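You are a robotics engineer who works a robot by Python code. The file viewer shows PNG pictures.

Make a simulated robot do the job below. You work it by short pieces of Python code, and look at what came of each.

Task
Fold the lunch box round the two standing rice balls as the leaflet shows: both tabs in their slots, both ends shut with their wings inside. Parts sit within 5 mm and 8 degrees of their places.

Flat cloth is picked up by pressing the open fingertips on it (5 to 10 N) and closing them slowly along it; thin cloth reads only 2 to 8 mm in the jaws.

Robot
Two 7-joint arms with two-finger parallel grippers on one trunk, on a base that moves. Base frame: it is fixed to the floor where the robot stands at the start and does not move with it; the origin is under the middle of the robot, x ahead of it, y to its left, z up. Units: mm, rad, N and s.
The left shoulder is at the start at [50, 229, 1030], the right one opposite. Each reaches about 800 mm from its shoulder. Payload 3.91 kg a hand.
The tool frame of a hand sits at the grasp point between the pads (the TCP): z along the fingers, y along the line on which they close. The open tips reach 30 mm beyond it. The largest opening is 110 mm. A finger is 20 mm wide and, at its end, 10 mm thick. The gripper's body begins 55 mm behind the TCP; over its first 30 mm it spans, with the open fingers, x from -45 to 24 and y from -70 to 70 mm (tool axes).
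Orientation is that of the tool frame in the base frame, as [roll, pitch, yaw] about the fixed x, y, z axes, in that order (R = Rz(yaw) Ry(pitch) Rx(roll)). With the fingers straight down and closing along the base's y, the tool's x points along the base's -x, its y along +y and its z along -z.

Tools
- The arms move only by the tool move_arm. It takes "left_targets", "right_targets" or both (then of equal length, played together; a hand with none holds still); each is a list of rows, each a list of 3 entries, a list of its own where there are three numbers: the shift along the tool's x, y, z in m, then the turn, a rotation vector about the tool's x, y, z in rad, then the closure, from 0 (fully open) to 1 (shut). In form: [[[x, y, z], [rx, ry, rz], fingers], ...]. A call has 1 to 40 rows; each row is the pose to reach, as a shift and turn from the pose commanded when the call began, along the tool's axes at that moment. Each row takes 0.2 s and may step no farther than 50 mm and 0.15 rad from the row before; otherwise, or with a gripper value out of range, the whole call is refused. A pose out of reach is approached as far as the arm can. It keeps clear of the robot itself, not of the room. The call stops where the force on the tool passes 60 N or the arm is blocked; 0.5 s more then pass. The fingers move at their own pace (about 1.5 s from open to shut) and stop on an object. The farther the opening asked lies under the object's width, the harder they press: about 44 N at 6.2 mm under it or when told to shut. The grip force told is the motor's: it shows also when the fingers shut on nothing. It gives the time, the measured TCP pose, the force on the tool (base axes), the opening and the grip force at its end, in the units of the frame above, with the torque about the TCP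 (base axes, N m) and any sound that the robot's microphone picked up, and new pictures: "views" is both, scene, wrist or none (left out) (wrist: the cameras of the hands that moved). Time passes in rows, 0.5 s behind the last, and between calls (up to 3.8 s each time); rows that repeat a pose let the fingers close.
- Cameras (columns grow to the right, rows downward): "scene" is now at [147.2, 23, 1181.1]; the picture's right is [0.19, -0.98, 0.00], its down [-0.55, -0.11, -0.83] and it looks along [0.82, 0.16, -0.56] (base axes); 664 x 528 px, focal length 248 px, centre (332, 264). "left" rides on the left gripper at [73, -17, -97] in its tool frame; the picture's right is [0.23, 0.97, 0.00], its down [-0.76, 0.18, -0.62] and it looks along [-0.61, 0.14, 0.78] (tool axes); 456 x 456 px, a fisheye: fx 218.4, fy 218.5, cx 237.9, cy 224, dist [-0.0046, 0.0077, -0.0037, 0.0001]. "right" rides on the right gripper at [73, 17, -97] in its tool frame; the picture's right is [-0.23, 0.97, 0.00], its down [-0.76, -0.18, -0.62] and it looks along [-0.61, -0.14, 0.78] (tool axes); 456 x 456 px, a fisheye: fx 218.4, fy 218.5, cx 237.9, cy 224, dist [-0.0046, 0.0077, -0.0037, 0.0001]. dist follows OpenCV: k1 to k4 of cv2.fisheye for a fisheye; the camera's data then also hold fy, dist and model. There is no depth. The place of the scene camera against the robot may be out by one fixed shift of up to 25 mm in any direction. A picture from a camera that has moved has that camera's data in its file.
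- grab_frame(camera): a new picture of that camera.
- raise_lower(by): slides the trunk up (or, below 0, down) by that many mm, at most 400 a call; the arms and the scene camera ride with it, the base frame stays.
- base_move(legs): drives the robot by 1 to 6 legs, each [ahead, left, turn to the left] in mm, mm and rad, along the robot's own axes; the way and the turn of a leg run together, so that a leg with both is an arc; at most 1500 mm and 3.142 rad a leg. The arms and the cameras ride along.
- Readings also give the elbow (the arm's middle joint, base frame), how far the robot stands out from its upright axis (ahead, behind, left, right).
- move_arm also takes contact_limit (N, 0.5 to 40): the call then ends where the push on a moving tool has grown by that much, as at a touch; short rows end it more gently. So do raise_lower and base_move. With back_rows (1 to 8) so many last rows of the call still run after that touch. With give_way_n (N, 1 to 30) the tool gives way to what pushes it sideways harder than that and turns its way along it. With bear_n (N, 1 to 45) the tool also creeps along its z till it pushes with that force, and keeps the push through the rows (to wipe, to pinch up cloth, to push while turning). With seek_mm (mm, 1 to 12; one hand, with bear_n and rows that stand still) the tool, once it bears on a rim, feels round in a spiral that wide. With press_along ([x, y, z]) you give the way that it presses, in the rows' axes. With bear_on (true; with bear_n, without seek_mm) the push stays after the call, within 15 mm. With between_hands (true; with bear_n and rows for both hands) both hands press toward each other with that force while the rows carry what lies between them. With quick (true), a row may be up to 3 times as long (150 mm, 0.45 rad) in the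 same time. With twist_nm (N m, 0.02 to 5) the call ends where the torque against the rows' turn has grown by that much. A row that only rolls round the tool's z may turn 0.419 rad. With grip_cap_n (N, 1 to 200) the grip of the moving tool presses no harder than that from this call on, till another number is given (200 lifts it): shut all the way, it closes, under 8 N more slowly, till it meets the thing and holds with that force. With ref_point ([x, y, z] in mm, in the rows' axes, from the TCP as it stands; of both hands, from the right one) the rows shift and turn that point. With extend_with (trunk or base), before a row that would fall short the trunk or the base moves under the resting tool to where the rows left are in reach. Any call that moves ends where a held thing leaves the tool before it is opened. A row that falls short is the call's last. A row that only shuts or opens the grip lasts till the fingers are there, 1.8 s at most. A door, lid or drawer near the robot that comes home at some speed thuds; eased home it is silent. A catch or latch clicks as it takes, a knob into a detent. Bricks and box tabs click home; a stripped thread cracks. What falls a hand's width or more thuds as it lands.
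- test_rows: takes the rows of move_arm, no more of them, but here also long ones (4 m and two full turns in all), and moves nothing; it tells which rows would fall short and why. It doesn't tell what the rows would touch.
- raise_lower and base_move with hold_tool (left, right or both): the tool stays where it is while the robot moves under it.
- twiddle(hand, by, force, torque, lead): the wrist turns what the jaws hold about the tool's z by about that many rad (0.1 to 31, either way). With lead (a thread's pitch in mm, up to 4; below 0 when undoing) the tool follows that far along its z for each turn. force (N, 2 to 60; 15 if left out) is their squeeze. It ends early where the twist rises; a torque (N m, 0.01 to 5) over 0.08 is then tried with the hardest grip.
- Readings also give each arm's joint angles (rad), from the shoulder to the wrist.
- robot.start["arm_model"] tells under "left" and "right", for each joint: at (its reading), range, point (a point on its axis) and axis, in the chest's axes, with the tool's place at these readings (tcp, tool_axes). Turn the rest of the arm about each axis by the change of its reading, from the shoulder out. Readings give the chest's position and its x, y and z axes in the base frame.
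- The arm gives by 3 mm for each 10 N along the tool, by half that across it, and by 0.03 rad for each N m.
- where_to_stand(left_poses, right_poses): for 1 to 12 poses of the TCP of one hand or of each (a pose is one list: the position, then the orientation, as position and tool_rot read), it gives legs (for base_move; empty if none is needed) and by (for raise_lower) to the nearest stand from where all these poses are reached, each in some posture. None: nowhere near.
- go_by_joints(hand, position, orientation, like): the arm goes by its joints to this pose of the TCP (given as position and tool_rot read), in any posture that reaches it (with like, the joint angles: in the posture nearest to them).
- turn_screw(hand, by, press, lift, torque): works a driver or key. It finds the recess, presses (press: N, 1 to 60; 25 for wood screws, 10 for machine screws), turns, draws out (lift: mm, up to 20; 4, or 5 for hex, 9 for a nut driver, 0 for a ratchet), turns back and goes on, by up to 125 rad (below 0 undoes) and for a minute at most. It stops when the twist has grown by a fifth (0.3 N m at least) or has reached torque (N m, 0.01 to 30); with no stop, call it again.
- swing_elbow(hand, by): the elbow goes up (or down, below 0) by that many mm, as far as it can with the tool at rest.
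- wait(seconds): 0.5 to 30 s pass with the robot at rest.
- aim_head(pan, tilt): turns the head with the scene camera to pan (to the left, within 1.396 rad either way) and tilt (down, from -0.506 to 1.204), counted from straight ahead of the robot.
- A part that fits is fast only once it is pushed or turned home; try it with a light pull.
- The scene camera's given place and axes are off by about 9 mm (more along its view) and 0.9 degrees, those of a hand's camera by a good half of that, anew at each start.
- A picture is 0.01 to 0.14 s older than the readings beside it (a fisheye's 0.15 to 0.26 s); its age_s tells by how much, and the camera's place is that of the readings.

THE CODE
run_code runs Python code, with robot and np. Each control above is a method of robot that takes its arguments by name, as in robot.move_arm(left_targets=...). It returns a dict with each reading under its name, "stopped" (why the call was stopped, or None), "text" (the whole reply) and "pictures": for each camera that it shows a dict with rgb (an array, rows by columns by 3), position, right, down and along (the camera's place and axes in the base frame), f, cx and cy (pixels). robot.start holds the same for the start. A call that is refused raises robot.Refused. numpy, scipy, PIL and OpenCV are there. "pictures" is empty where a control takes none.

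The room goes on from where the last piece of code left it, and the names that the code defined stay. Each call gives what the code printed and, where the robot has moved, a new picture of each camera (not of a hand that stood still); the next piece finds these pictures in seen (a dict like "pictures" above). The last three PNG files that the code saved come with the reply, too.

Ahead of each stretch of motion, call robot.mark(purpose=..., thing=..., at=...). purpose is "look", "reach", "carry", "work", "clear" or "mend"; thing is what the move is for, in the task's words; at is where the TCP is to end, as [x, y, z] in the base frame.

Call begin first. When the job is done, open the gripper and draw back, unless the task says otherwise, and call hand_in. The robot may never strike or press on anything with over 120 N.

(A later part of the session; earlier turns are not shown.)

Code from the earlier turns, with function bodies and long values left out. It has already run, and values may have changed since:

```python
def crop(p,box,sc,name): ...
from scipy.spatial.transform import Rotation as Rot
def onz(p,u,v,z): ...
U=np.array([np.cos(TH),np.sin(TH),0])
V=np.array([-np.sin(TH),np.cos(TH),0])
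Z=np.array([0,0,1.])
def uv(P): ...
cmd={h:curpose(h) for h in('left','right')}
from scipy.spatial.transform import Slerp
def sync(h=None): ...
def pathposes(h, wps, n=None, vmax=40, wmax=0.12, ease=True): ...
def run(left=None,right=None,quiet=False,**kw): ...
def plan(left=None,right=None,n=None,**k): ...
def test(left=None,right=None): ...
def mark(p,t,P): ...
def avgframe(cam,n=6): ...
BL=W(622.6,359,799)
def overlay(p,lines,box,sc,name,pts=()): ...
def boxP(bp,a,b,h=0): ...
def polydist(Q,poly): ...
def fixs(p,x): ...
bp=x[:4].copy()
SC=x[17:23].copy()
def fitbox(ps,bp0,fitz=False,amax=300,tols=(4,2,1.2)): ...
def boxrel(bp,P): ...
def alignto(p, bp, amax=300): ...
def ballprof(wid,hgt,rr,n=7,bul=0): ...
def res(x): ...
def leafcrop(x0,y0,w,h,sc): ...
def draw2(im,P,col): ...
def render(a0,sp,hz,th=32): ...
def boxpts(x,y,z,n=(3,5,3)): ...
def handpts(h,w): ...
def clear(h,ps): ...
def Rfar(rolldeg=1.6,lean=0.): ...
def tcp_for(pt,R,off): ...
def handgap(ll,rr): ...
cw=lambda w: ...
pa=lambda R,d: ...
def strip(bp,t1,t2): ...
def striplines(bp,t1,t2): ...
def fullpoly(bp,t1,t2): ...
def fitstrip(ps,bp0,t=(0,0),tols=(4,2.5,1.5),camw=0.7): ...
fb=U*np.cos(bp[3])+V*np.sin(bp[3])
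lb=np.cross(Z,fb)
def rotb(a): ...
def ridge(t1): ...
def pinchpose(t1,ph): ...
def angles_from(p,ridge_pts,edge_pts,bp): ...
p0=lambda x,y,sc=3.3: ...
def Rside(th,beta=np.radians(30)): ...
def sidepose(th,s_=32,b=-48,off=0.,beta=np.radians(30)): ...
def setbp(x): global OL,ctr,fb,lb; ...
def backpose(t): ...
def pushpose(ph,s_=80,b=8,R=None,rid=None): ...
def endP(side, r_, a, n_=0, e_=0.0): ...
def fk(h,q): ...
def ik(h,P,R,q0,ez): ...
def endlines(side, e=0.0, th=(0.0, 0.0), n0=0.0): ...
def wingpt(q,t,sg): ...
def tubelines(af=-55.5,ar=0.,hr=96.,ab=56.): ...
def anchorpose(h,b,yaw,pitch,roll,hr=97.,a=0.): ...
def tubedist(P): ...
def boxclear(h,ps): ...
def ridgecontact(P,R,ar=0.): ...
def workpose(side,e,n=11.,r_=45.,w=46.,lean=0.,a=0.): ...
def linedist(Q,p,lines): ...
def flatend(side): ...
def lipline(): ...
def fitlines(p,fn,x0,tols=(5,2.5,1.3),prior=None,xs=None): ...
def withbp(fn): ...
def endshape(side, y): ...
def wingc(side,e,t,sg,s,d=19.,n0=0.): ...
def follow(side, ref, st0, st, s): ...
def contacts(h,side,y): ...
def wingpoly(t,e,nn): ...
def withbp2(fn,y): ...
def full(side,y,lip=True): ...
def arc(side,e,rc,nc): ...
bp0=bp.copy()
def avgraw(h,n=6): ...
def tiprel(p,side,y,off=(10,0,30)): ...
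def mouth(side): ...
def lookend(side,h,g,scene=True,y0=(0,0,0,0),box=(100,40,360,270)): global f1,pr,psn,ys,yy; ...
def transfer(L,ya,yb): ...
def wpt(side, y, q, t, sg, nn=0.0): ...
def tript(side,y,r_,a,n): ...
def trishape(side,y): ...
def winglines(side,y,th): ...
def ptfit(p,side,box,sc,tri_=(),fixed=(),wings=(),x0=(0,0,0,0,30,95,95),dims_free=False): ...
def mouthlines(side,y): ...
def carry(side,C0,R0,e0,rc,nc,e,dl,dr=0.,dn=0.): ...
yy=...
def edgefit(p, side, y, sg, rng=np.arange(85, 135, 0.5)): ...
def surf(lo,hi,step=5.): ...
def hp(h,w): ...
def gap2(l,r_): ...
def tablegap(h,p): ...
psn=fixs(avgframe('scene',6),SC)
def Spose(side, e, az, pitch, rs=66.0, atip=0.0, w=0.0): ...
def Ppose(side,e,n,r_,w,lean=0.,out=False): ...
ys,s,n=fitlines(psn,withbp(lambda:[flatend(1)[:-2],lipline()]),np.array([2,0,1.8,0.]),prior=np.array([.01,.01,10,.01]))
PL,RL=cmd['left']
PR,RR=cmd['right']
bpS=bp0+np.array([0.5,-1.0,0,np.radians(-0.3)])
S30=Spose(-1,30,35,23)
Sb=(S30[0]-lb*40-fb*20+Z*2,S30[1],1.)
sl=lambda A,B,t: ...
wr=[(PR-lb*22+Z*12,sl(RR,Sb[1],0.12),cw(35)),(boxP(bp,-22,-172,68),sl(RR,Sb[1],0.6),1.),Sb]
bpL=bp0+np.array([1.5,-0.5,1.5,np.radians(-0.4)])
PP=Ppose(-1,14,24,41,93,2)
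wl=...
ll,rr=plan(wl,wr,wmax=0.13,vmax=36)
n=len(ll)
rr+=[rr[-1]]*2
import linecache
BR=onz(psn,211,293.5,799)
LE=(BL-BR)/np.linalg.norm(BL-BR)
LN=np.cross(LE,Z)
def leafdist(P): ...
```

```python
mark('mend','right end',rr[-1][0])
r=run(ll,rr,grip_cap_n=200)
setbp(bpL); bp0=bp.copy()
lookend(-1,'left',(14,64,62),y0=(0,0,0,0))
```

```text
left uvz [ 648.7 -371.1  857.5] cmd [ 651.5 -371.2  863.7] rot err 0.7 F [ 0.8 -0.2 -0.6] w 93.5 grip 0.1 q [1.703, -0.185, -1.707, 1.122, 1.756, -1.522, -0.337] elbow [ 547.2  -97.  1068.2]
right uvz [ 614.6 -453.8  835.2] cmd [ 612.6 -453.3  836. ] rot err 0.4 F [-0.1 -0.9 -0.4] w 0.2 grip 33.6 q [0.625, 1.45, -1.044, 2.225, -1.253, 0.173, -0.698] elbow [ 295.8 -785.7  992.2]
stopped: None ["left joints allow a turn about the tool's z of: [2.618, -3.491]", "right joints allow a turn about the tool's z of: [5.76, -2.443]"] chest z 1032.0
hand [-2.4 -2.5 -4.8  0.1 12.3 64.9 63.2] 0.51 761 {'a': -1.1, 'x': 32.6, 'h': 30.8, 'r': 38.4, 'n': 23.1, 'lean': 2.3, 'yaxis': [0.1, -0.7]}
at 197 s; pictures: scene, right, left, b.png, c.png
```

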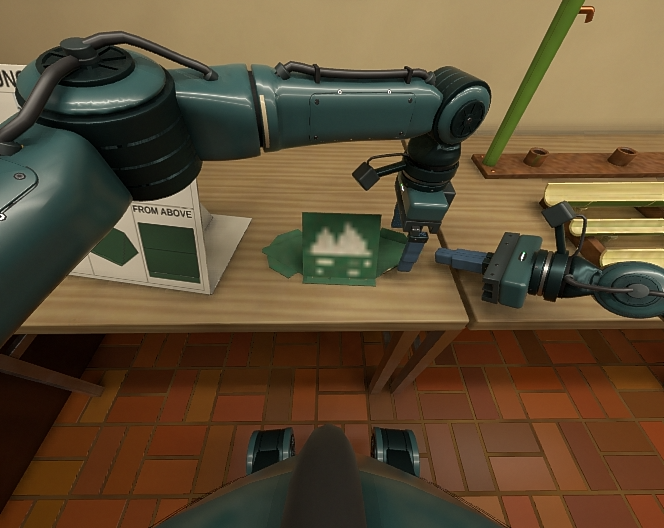

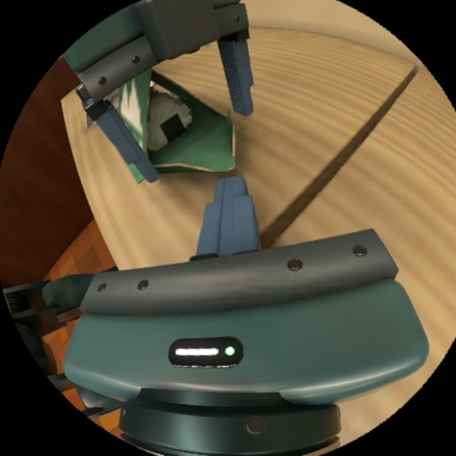

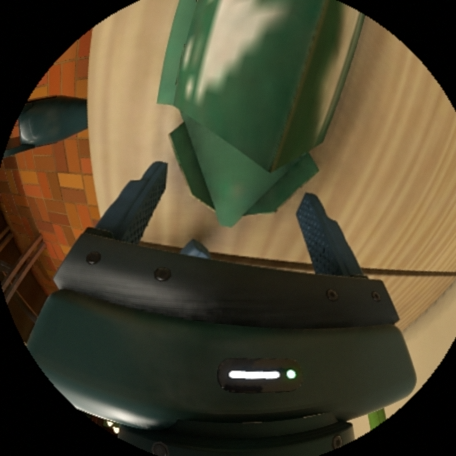

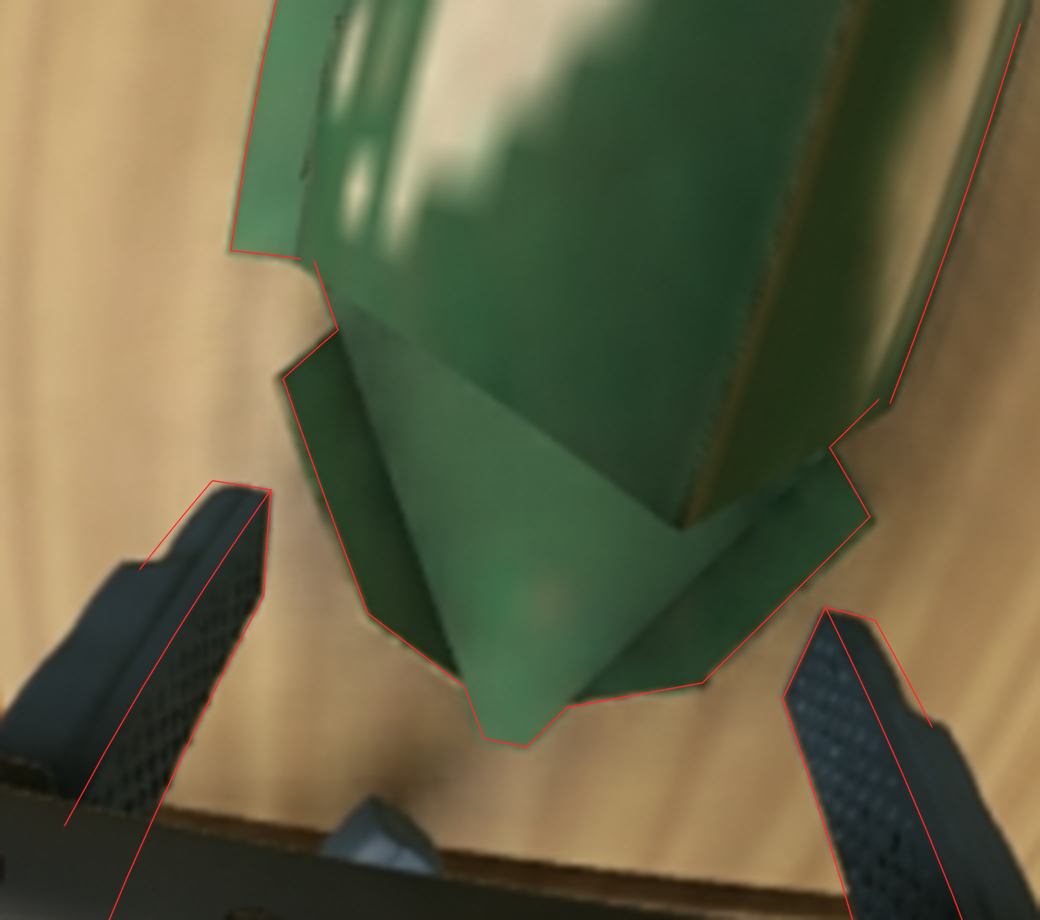

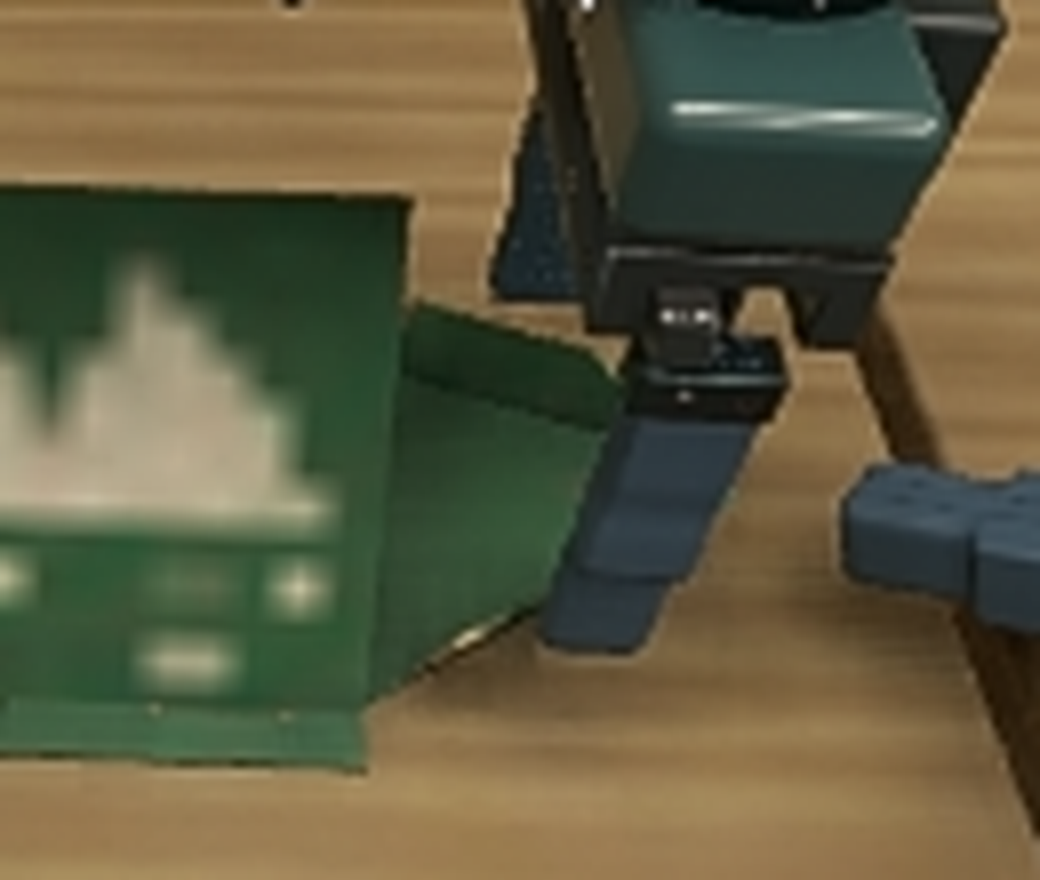

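```python
yL=yy.copy(); pR=avgraw('right',8)
crop(pR,(110,50,280,210),6.5,'/tmp/b.png')
y0=np.array([-1,-1,-1,0,13,64,63.])
overlay(pR,trishape(-1,y0)+winglines(-1,y0,{-1:62,1:62})+mouthlines(-1,y0),(110,50,280,210),6.5,'/tmp/a.png');
```

```text
at 197 s; pictures: b.png, a.png
```

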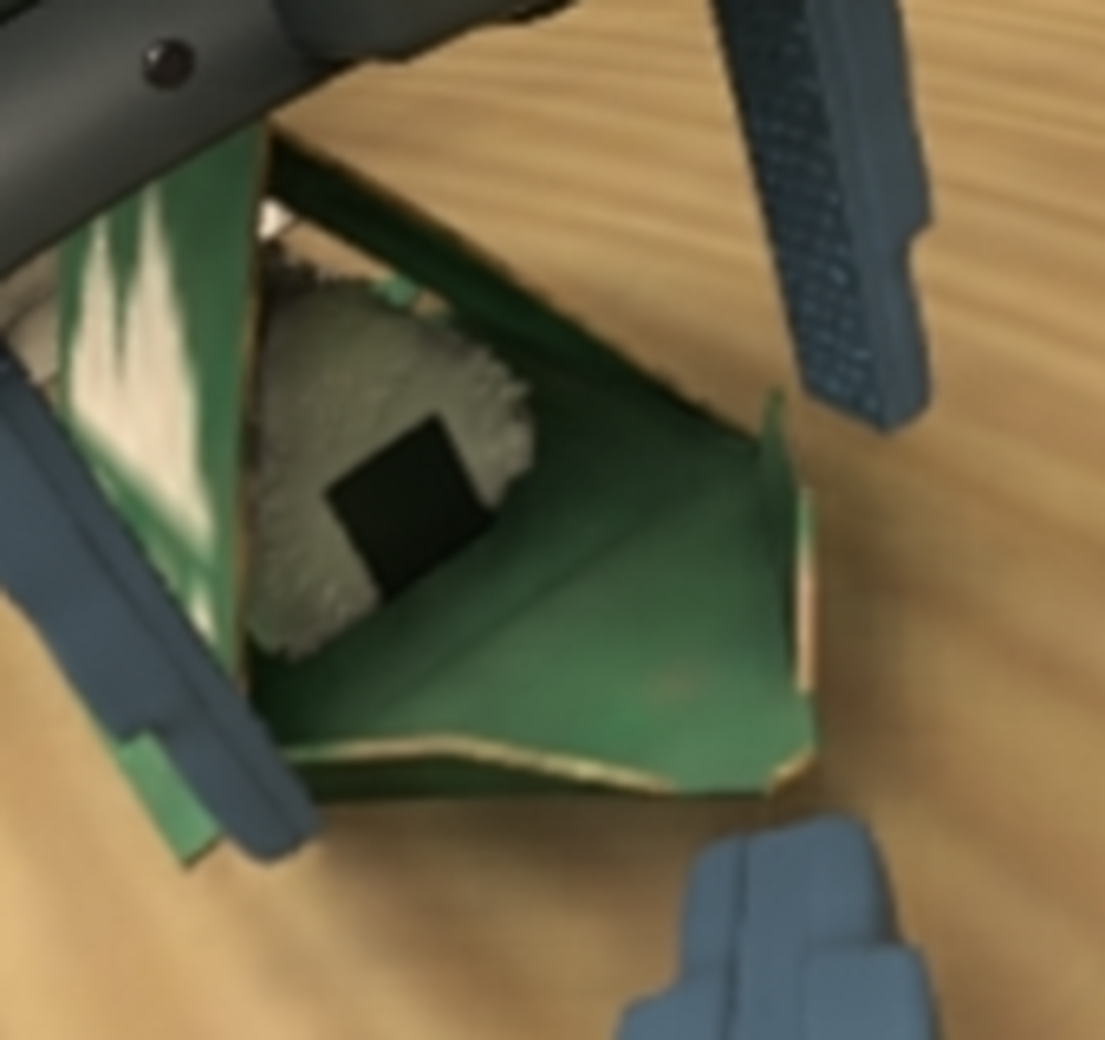

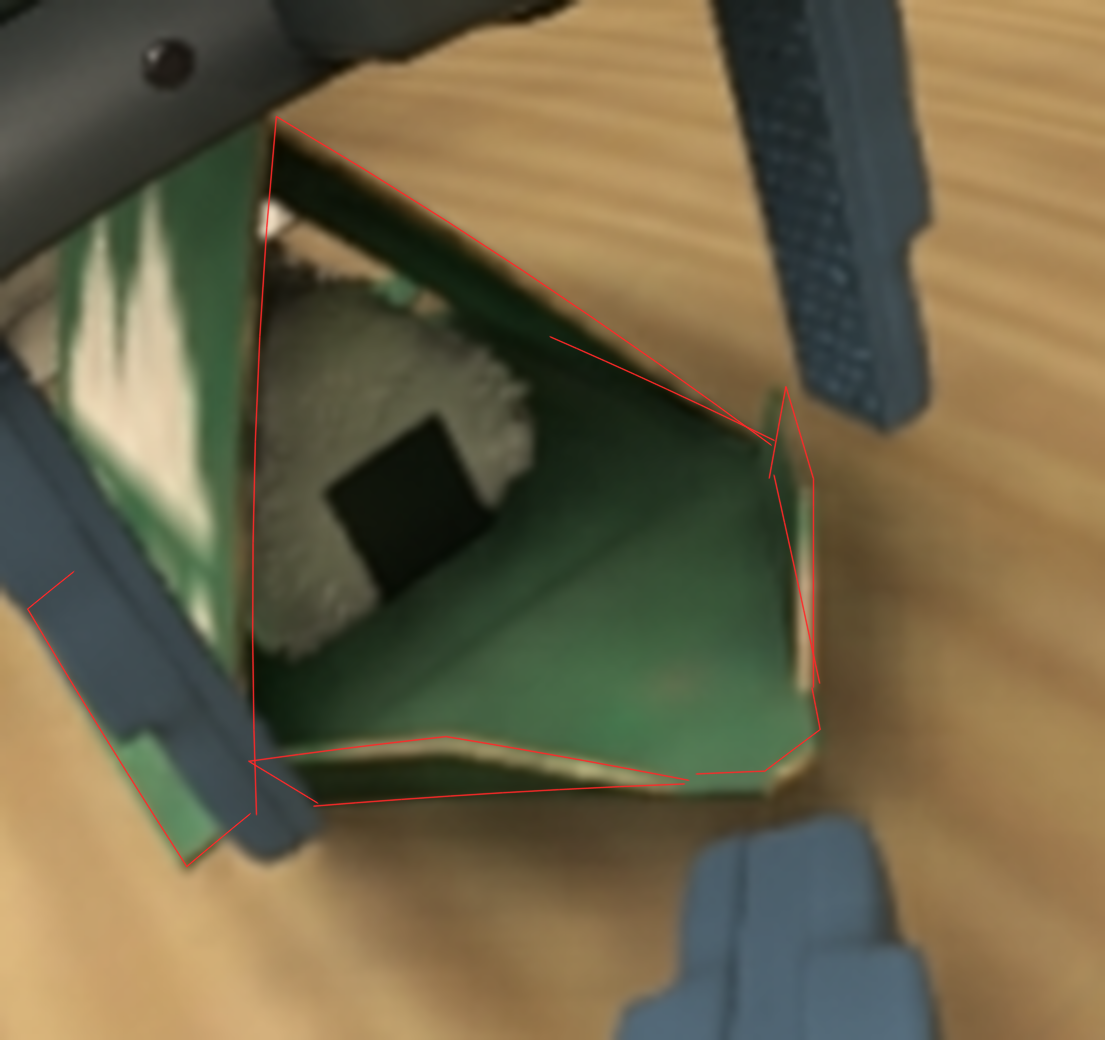

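```python
BR_=(110,50,280,210)
yR=ptfit(pR,-1,BR_,6.5,tri_=[((84.7,-4.4,1),(768,782)),((84.7,4.4,1),(812,743))],fixed=[((-69.5,-61.4,-1),(187,864)),((0,-61.4,94.8),(270,124))],
  wings=[(1,(60,26.7),(778,390)),(1,(39.3,63.4),(806,487)),(-1,(39.3,63.4),(440,743))],x0=(-1,-1,-1,0,13,62,62))
Stip=tiprel(pR,-1,yR,(9,0,30)); print('S top edge',Stip, tiprel(pR,-1,yR,(9,9,30)),tiprel(pR,-1,yR,(9,-9,30)))
P0_,RP=cmd['left']; CP=P0_+RP@np.array([10,0,30])+fb*1.1-lb*5.5-Z*11; eP=13.; rc,nc=41.,11.
ll=[(P0_+(CP-RP@np.array([10,0,30])-P0_)*s,RP,cw(93)) for s in (0.35,0.8)]
ll+=[(*carry(-1,CP,RP,eP,rc,nc,e_,0),cw(w)) for e_,w in ((13,93),(13,83),(13,74),(13,68),(13,64),(15,64),(19,64),(24,64),(29,64),(31,64))]
t=test(ll); print(t,boxclear('left',ll).round(),round(gap2(ll[-1],(*cmd['right'],1))))
if 'every row is in reach' in t:
    mark('work','right end wings',ll[-1][0])
    r=run(ll,None,grip_cap_n=12)
pR=avgraw('right',6); pl=avgraw('left',6); crop(pR,BR_,6.5,'/tmp/b.png'); crop(pl,(150,80,320,250),6,'/tmp/a.png')
```

```text
[-1.1  1.2 -1.7 -0.  11.4 62.  63. ] res [[-1.2, -0.0], [0.4, -0.3], [-0.1, 0.4], [0.1, -0.5], [-0.0, 0.0], [0.0, 0.2], [0.8, 0.2]] {'a': -13.8, 'x': 104.5, 'h': 33.5, 'r': 109.1, 'n': 12.1, 'lean': 49.4, 'yaxis': [-32.5, 0.2]}
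S top edge {'a': -14.0, 'x': 104.8, 'h': 32.6, 'r': 109.2, 'n': 11.1, 'lean': 49.4, 'yaxis': [-32.5, 0.2]} {'a': -6.6, 'x': 109.9, 'h': 32.6, 'r': 114.2, 'n': 10.1, 'lean': 49.4, 'yaxis': [-32.5, 0.2]} {'a': -21.5, 'x': 99.7, 'h': 32.5, 'r': 104.2, 'n': 12.1, 'lean': 49.4, 'yaxis': [-32.5, 0.2]}
every row is in reach [30. 30. 30. 30. 30. 30. 30. 30. 29. 29. 29. 29.] 46
left uvz [ 651.5 -369.   857.3] cmd [ 652.7 -368.7  863.3] rot err 0.6 F [ 0.7 -0.2  0.1] w 63.9 grip 0.9 q [1.698, -0.178, -1.7, 1.124, 1.747, -1.525, -0.339] elbow [ 545.   -93.4 1066.3]
stopped: None ["left joints allow a turn about the tool's z of: [2.618, -3.491]"] chest z 1032.0
at 202 s; pictures: scene, left, b.png, a.png
```

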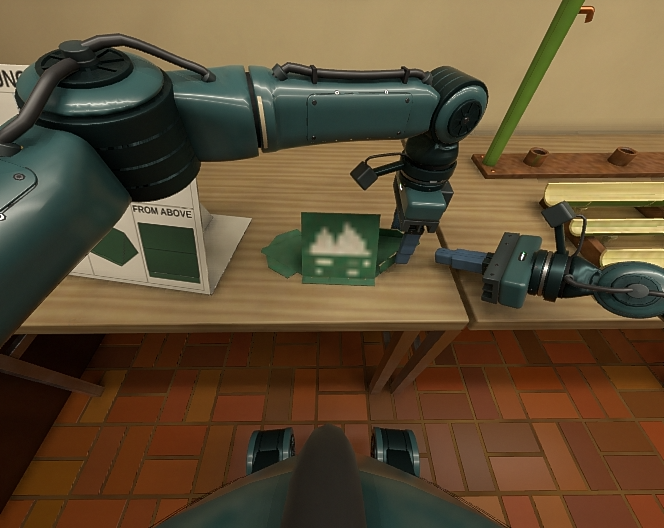

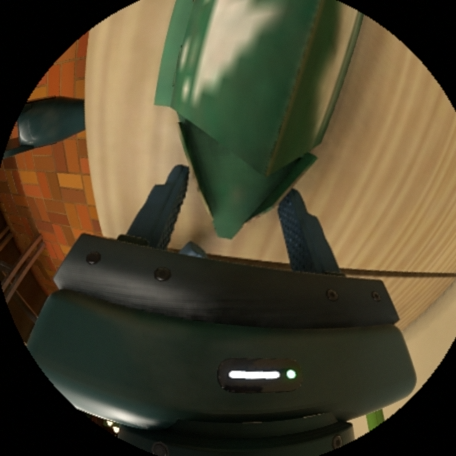

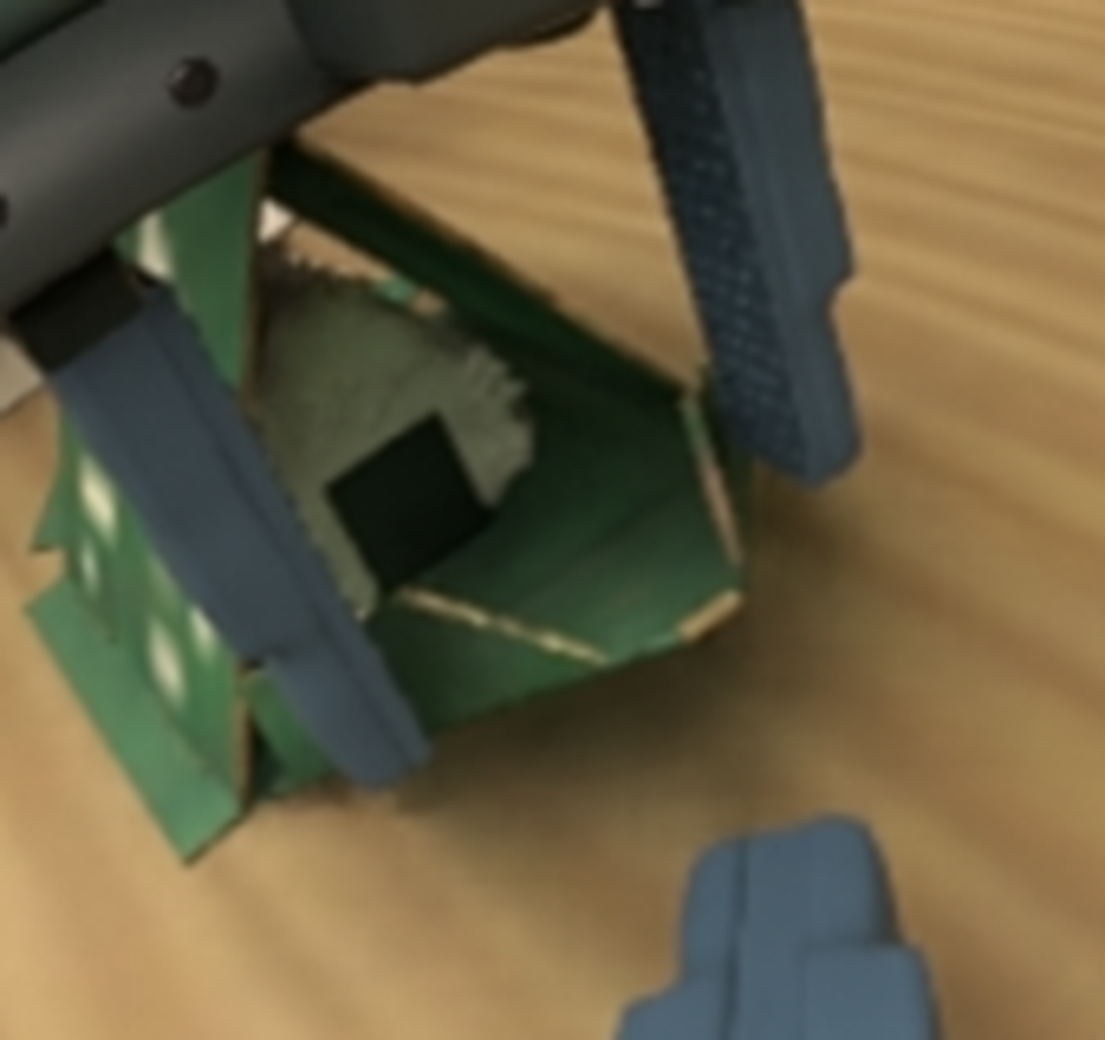

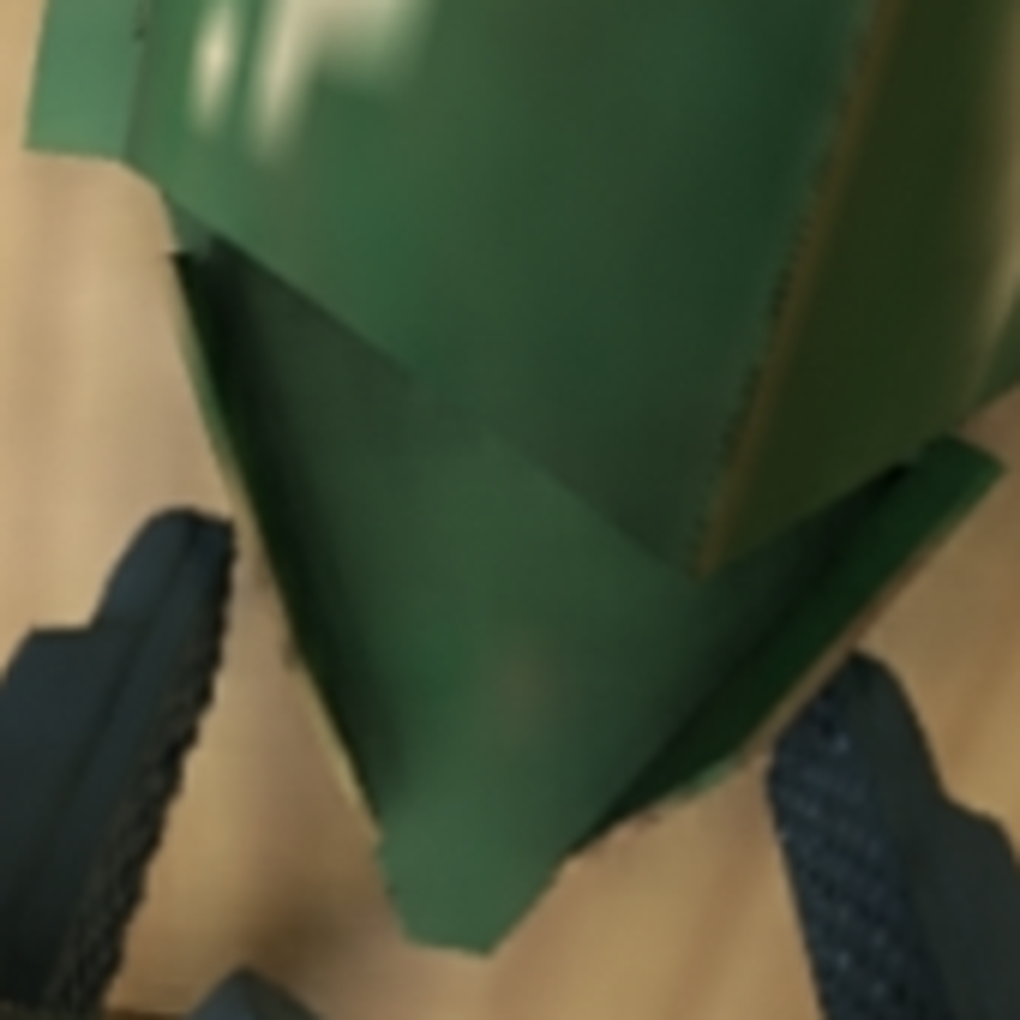

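```python
yR=ptfit(pR,-1,BR_,6.5,tri_=[((84.7,-4.4,0),(684,635)),((84.7,4.4,0),(740,597))],fixed=[((-69.5,-61.4,-1),(188,863)),((-69.5,61.4,-1),(26,608)),((-55.3,-61.4,0),(243,808)),((0,-61.4,94.8),(271,123))],
  wings=[(1,(39.3,63.4),(688,400)),(1,(10.3,74.6),(738,560)),(-1,(39.3,63.4),(405,595)),(-1,(10.3,74.6),(610,660))],x0=(-1,1,-1.5,0,30,88,88))
Stip=tiprel(pR,-1,yR,(9,0,30)); print('S top edge',Stip, tiprel(pR,-1,yR,(9,-9,30)))
BL_=(150,80,320,250)
yP=ptfit(pl,-1,BL_,6,tri_=[((84.7,-4.4,1),(412,943)),((84.7,4.4,1),(490,955))],fixed=[((-69.5,-61.4,0),(25,149)),((-56.5,-61.4,0),(122,160)),((0,-61.4,95.8),(702,577))],
  wings=[(-1,(60,26.7),(172,256)),(1,(60,26.7),(1003,470)),(1,(10.3,74.6),(565,858))],x0=(-2,-2,-4,0,30,88,88))
```

```text
[-1.3  3.  -2.2  0.4 26.3 87.8 83.9] res [[-0.5, -0.1], [-0.2, -0.6], [-0.2, 0.1], [0.0, 0.6], [0.9, -0.5], [-0.3, -0.4], [0.1, 0.2], [0.5, 1.2], [-0.3, -0.4], [0.2, -0.1]] {'a': -14.9, 'x': 106.1, 'h': 33.7, 'r': 110.0, 'n': -16.9, 'lean': 49.0, 'yaxis': [-32.9, 0.1]}
S top edge {'a': -15.2, 'x': 106.4, 'h': 32.8, 'r': 109.9, 'n': -17.8, 'lean': 49.0, 'yaxis': [-32.9, 0.1]} {'a': -22.5, 'x': 101.2, 'h': 32.8, 'r': 105.3, 'n': -15.6, 'lean': 49.0, 'yaxis': [-32.9, 0.1]}
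[-0.3 -2.6  0.3  0.4 26.4 90.2 82.6] res [[1.0, -0.3], [0.3, -0.1], [-0.0, -0.6], [0.9, -0.5], [-0.5, -1.5], [0.5, 1.3], [-0.0, 0.0], [-1.3, 3.5]] {'a': -0.3, 'x': 32.0, 'h': 27.0, 'r': 40.6, 'n': 9.9, 'lean': 2.2, 'yaxis': [-0.3, -0.6]}
at 202 s; pictures: none, as the robot has not moved
```

```python
PS0,RS=cmd['right']; PP0,RP=cmd['left']
def Sdelta(e_,rs=66.,back=0.):
    e_=np.radians(e_); x=rs*np.cos(e_)+np.sin(e_)*(1+back); h_=rs*np.sin(e_)-np.cos(e_)*(1+back)-1
    return PS0+fb*(-4+22.5)-lb*(x-101.2)+Z*(h_-32.8)
CP=PP0+RP@np.array([10,0,30])-fb*0.4; eP=26.35; rc,nc=41.,10.9
A=Sdelta(26.3,66,3.5)
rr=[(PS0+(A-PS0)*s-Z*dz,RS,1) for s,dz in ((0.12,1.5),(0.4,4),(0.72,2.2),(0.95,0.4))]+[(Sdelta(e_),RS,1) for e_ in (26,29,32,33,33,33,33)]
ll=[(PP0,RP,cw(64))]*5+[(*carry(-1,CP,RP,eP,rc,nc,e_,dl,dr,dn),cw(w)) for e_,dl,dr,dn,w in ((29,0.7,0,0.5,64),(32,1.5,0,1.2,64),(33,2,0.4,1.6,58),(33,2,1,1.6,51.5),(33,2,1,1.6,51.5),(33,2,1,1.6,51.5))]
t=test(ll,rr); print(t,[round(gap2(a,b)) for a,b in zip(ll,rr)],[round(tablegap('right',p)) for p in rr])
if 'every row is in reach' in t:
    mark('work','right end',rr[-1][0])
    r=run(ll,rr,grip_cap_n=12)
pR=avgraw('right',6); pl=avgraw('left',6); BR_=(120,50,290,210); crop(pR,BR_,6.5,'/tmp/b.png'); crop(pl,BL_,6,'/tmp/a.png')
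```

```text
every row is in reach [42, 33, 27, 24, 23, 23, 23, 21, 19, 19, 19] [14, 9, 8, 7, 10, 13, 16, 17, 17, 17, 17]
left uvz [ 650.4 -361.5  862.8] cmd [ 652.6 -362.5  868. ] rot err 0.6 F [ 0.6 -0.1  0.5] w 50.6 grip 0.3 q [1.698, -0.133, -1.688, 1.18, 1.742, -1.504, -0.328] elbow [ 547.3  -77.5 1070.4]
right uvz [ 634.7 -409.4  836.6] cmd [ 633.3 -408.9  837.3] rot err 0.4 F [-0.3  0.1 -0.9] w 0.2 grip 33.5 q [0.703, 1.267, -1.073, 2.208, -1.953, 0.267, -0.014] elbow [ 331.7 -770.2  956.4]
stopped: None ["left joints allow a turn about the tool's z of: [2.618, -3.491]", "right joints allow a turn about the tool's z of: [3.665, -4.014]"] chest z 1034.1
at 206 s; pictures: scene, right, left, b.png, a.png
```

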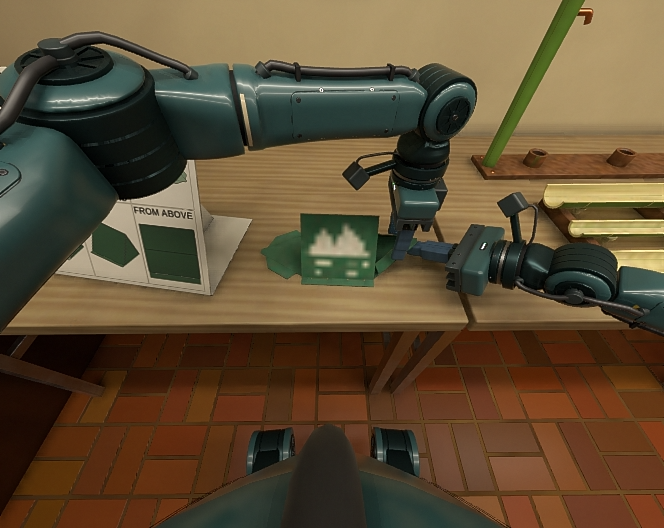

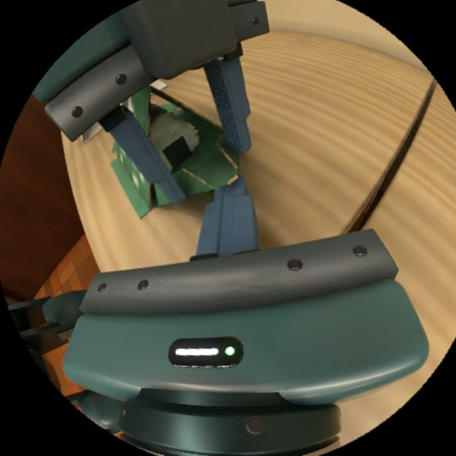

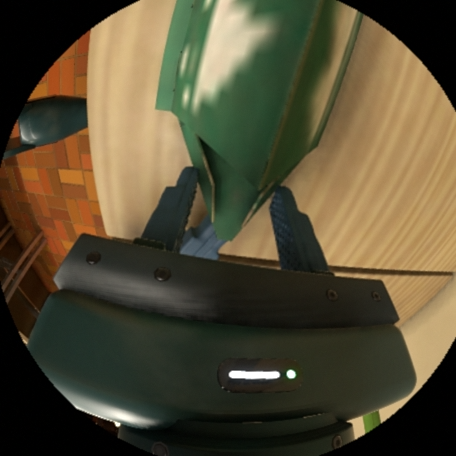

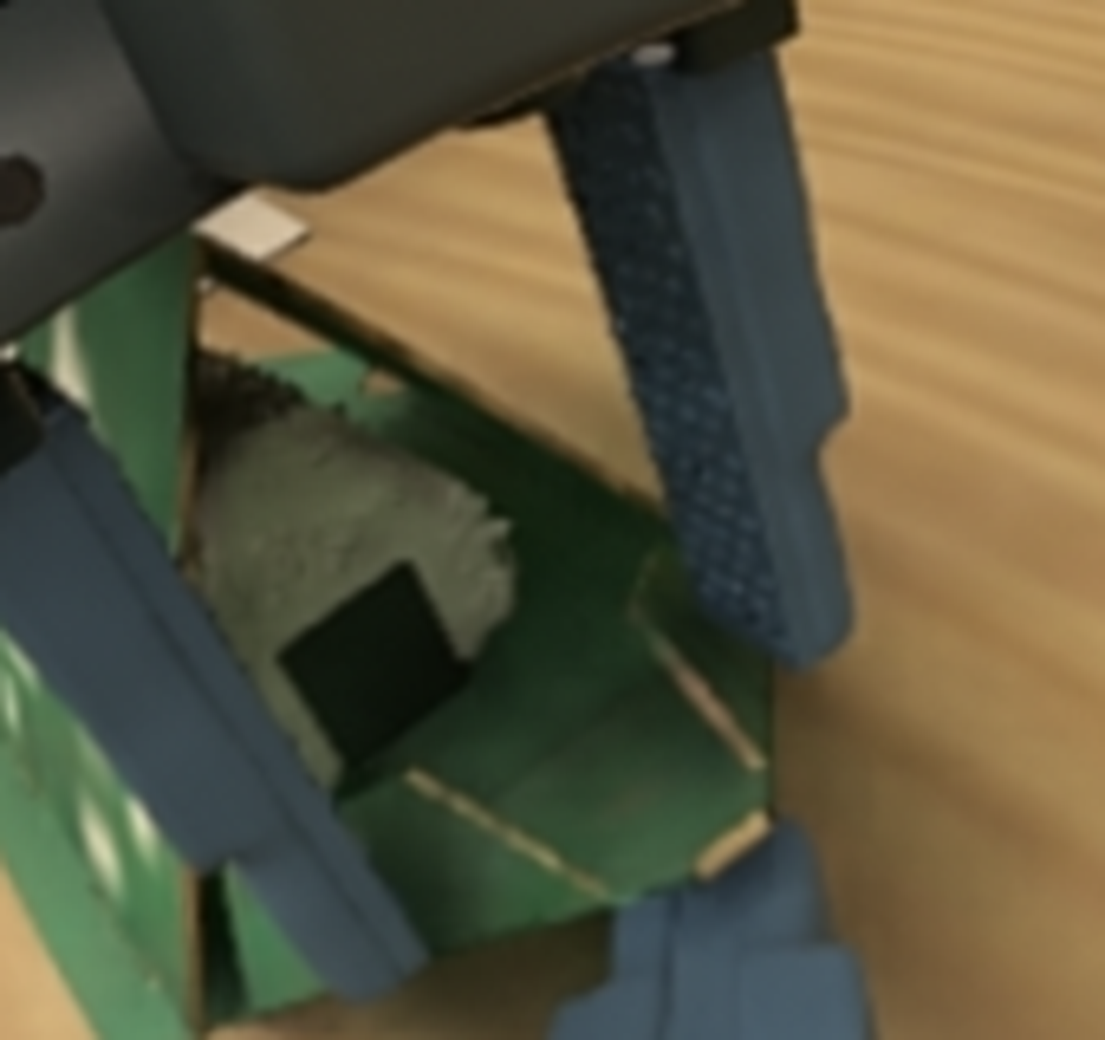

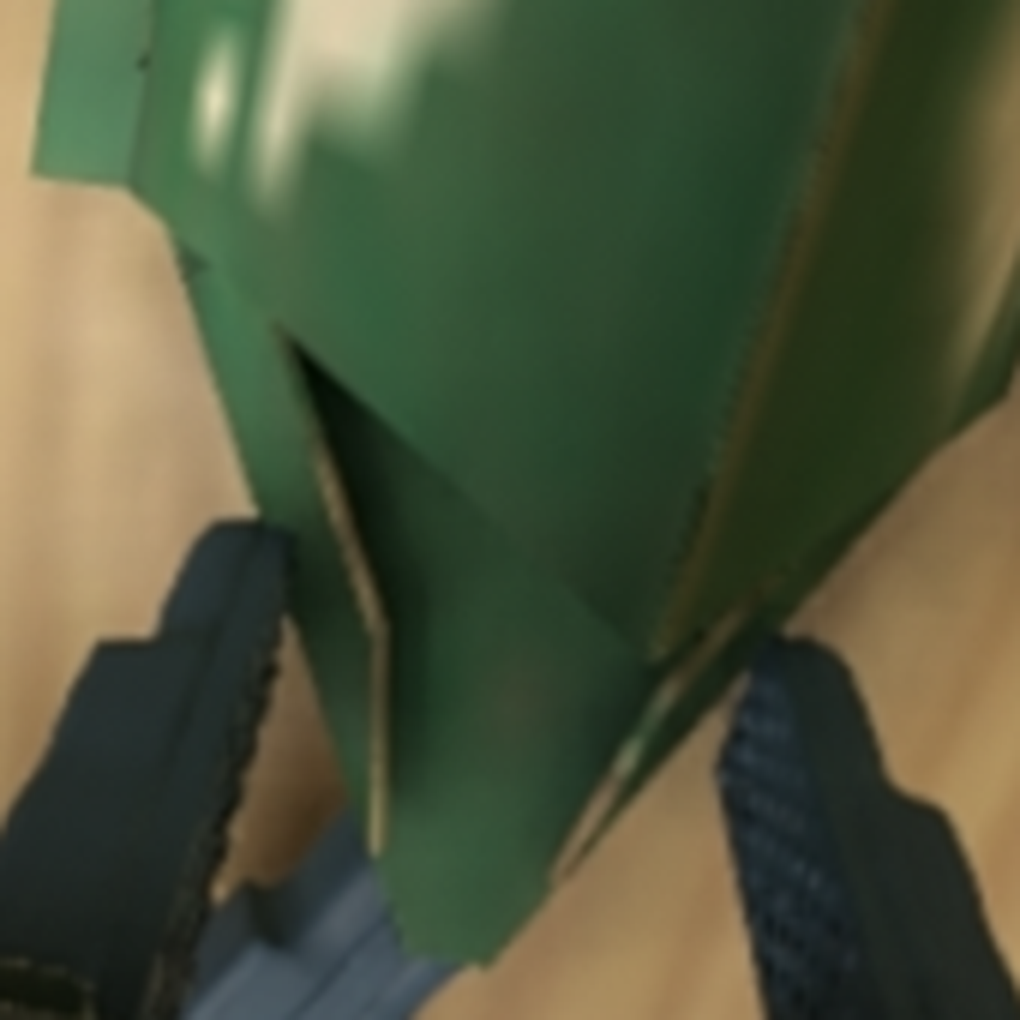

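```python
yR=ptfit(pR,-1,BR_,6.5,tri_=[((84.7,-4.4,0),(702,872)),((84.7,4.4,0),(764,818))],fixed=[((-55.3,-61.4,0),(195,1028)),((0,-61.4,94.8),(200,238))],
  wings=[(1,(39.3,63.4),(632,605)),(1,(10.3,74.6),(762,768)),(-1,(39.3,63.4),(410,772)),(-1,(10.3,74.6),(612,895))],x0=(-1,3,-2,0,33,112,112))
print('S corner',tiprel(pR,-1,yR,(9,-9,30)))
yP=ptfit(pl,-1,BL_,6,tri_=[((84.7,-4.4,1),(408,955)),((84.7,4.4,1),(490,967))],fixed=[((-69.5,-61.4,0),(30,175)),((-56.5,-61.4,0),(130,187)),((0,-61.4,95.8),(655,660)),((56.3,-61.4,-0.5),(1006,398))],
  wings=[(-1,(39.3,63.4),(380,628)),(-1,(10.3,74.6),(375,855)),(1,(10.3,74.6),(555,885))],x0=(-1,-2,-2,0,33,112,112))
for sg in(-1,1):
    o_,g_=edgefit(pl,-1,yP,sg,np.arange(100,135,0.5)); print(sg,g_[o_.argmax()],o_[::4].round())
overlay(pR,trishape(-1,yR)+winglines(-1,yR,{-1:yR[5],1:yR[6]})+mouthlines(-1,yR),(120,70,290,230),6.5,'/tmp/b.png');
```

```text
[ -1.4   6.4  -2.3   1.   30.8 113.7 110.1] res [[-0.8, -0.2], [0.4, -0.5], [0.9, -0.4], [-0.7, -0.1], [-0.1, -0.1], [0.5, 0.7], [0.1, 0.5], [-0.0, 0.1]] {'a': 2.6, 'x': 63.8, 'h': 35.2, 'r': 72.8, 'n': -2.4, 'lean': 48.5, 'yaxis': [-33.3, 0.0]}
S corner {'a': -5.0, 'x': 58.9, 'h': 34.3, 'r': 68.1, 'n': -0.7, 'lean': 48.5, 'yaxis': [-33.3, 0.0]}
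[ -2.2  -0.8  -1.5  -0.   32.3 115.5 112. ] res [[0.6, -0.1], [-0.8, 0.1], [0.8, -0.1], [0.7, -0.0], [-0.7, -0.8], [0.9, -0.3], [0.1, 0.2], [0.5, 0.7], [-0.9, 1.2]] {'a': -0.2, 'x': 26.3, 'h': 32.6, 'r': 39.6, 'n': 13.5, 'lean': 0.5, 'yaxis': [0.1, -0.6]}
-1 114.5 [ 4.  4.  5.  6.  8. 14. 25. 34. 32. 21.  9.  2. -1. -1. -1. -1. -1. -0.]
1 100.0 [32. 18.  8.  5.  6. 11. 18. 21. 19. 13.  8.  6.  6.  7.  7.  8.  8.  7.]
at 206 s; pictures: b.png
```

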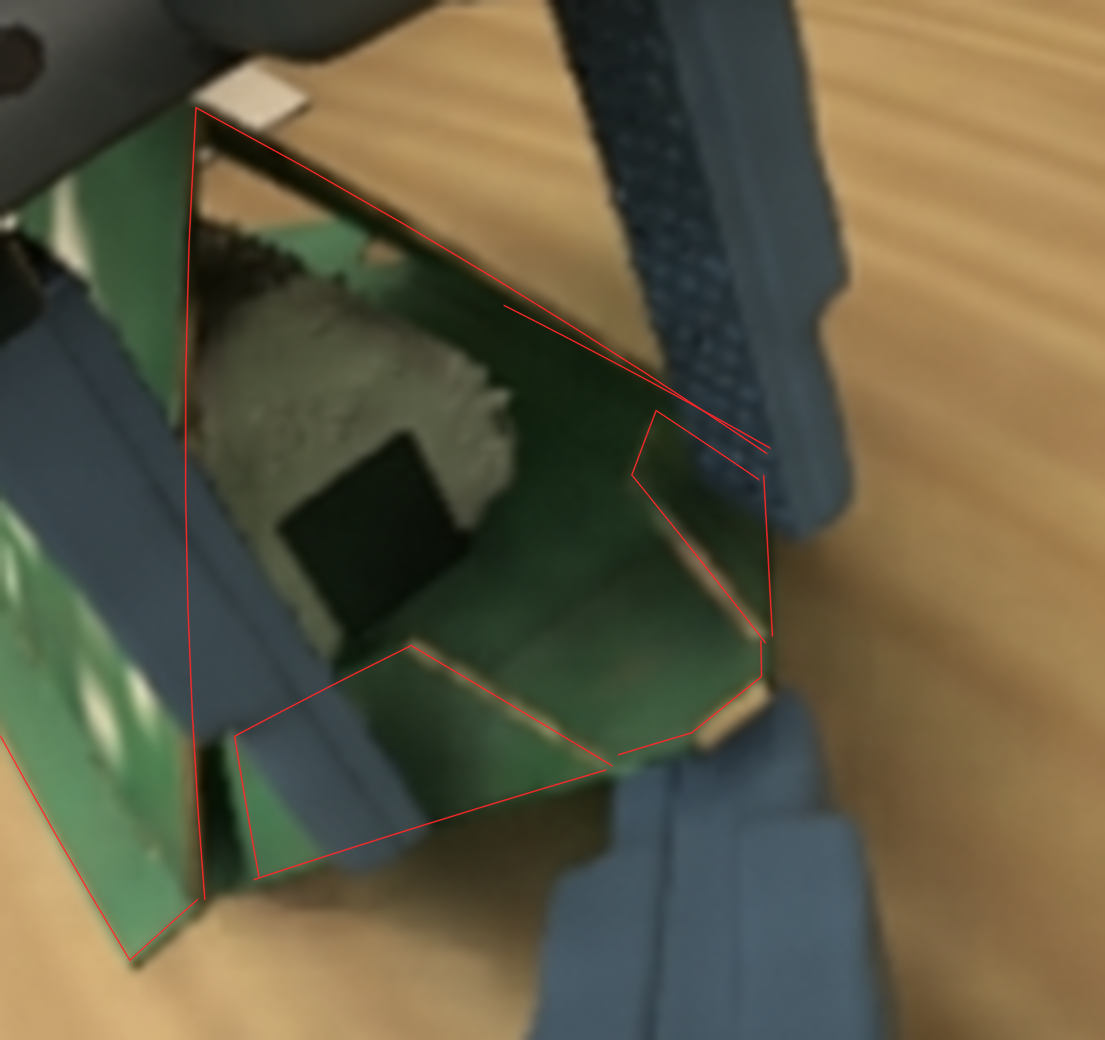

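```python
PS0,RS=cmd['right']; PP0,RP=cmd['left']; CP=PP0+RP@np.array([10,0,30]); eP=31.5
es=(32.5,35,38.5,42,45.5,48.5,50.5,51)
rr=[(PS0-arc(-1,eP,68,0.3)+arc(-1,e_,68,0.3)+lb*min(1,0.3*(i+1)),RS,1) for i,e_ in enumerate(es)]
ll=[]
for i,e_ in enumerate(es):
    P,R=carry(-1,CP,RP,eP,40,14.5,e_,0,0,-min(1.5,0.6*(i+1))); ll.append((P+lb*min(1,0.3*(i+1))-fb*0.3,R,cw(51.5)))
t=test(ll,rr); print(t,[round(gap2(a,b)) for a,b in zip(ll,rr)],boxclear('left',ll).round())
if 'every row is in reach' in t:
    mark('work','right end',rr[-1][0])
    r=run(ll,rr)
pR=avgraw('right',6); pl=avgraw('left',6); psn=fixs(avgframe('scene',6),SC); BR_=(120,80,290,240); crop(pR,BR_,6.5,'/tmp/b.png'); crop(pl,BL_,6,'/tmp/a.png'); crop(psn,(350,200,450,290),10,'/tmp/c.png')
```

```text
every row is in reach [19, 18, 18, 18, 17, 17, 17, 17] [26. 24. 22. 20. 18. 16. 14. 14.]
left uvz [ 651.1 -349.2  870. ] cmd [ 652.9 -350.   874. ] rot err 0.6 F [-0.   0.7  3.3] w 51.4 grip 1.4 q [1.709, -0.087, -1.674, 1.227, 1.745, -1.515, -0.325] elbow [ 550.6  -69.  1072.5]
right uvz [ 635.9 -393.   854.7] cmd [ 634.1 -392.7  854.5] rot err 0.4 F [ 0.8 -0.3 -1.9] w 0.2 grip 33.8 q [0.705, 1.222, -1.009, 2.243, -2.054, 0.36, 0.113] elbow [ 342.2 -767.6  948.9]
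stopped: None ["left joints allow a turn about the tool's z of: [2.618, -3.665]", "right joints allow a turn about the tool's z of: [3.665, -4.014]"] chest z 1034.1
at 208 s; pictures: scene, right, left, b.png, a.png, c.png
```

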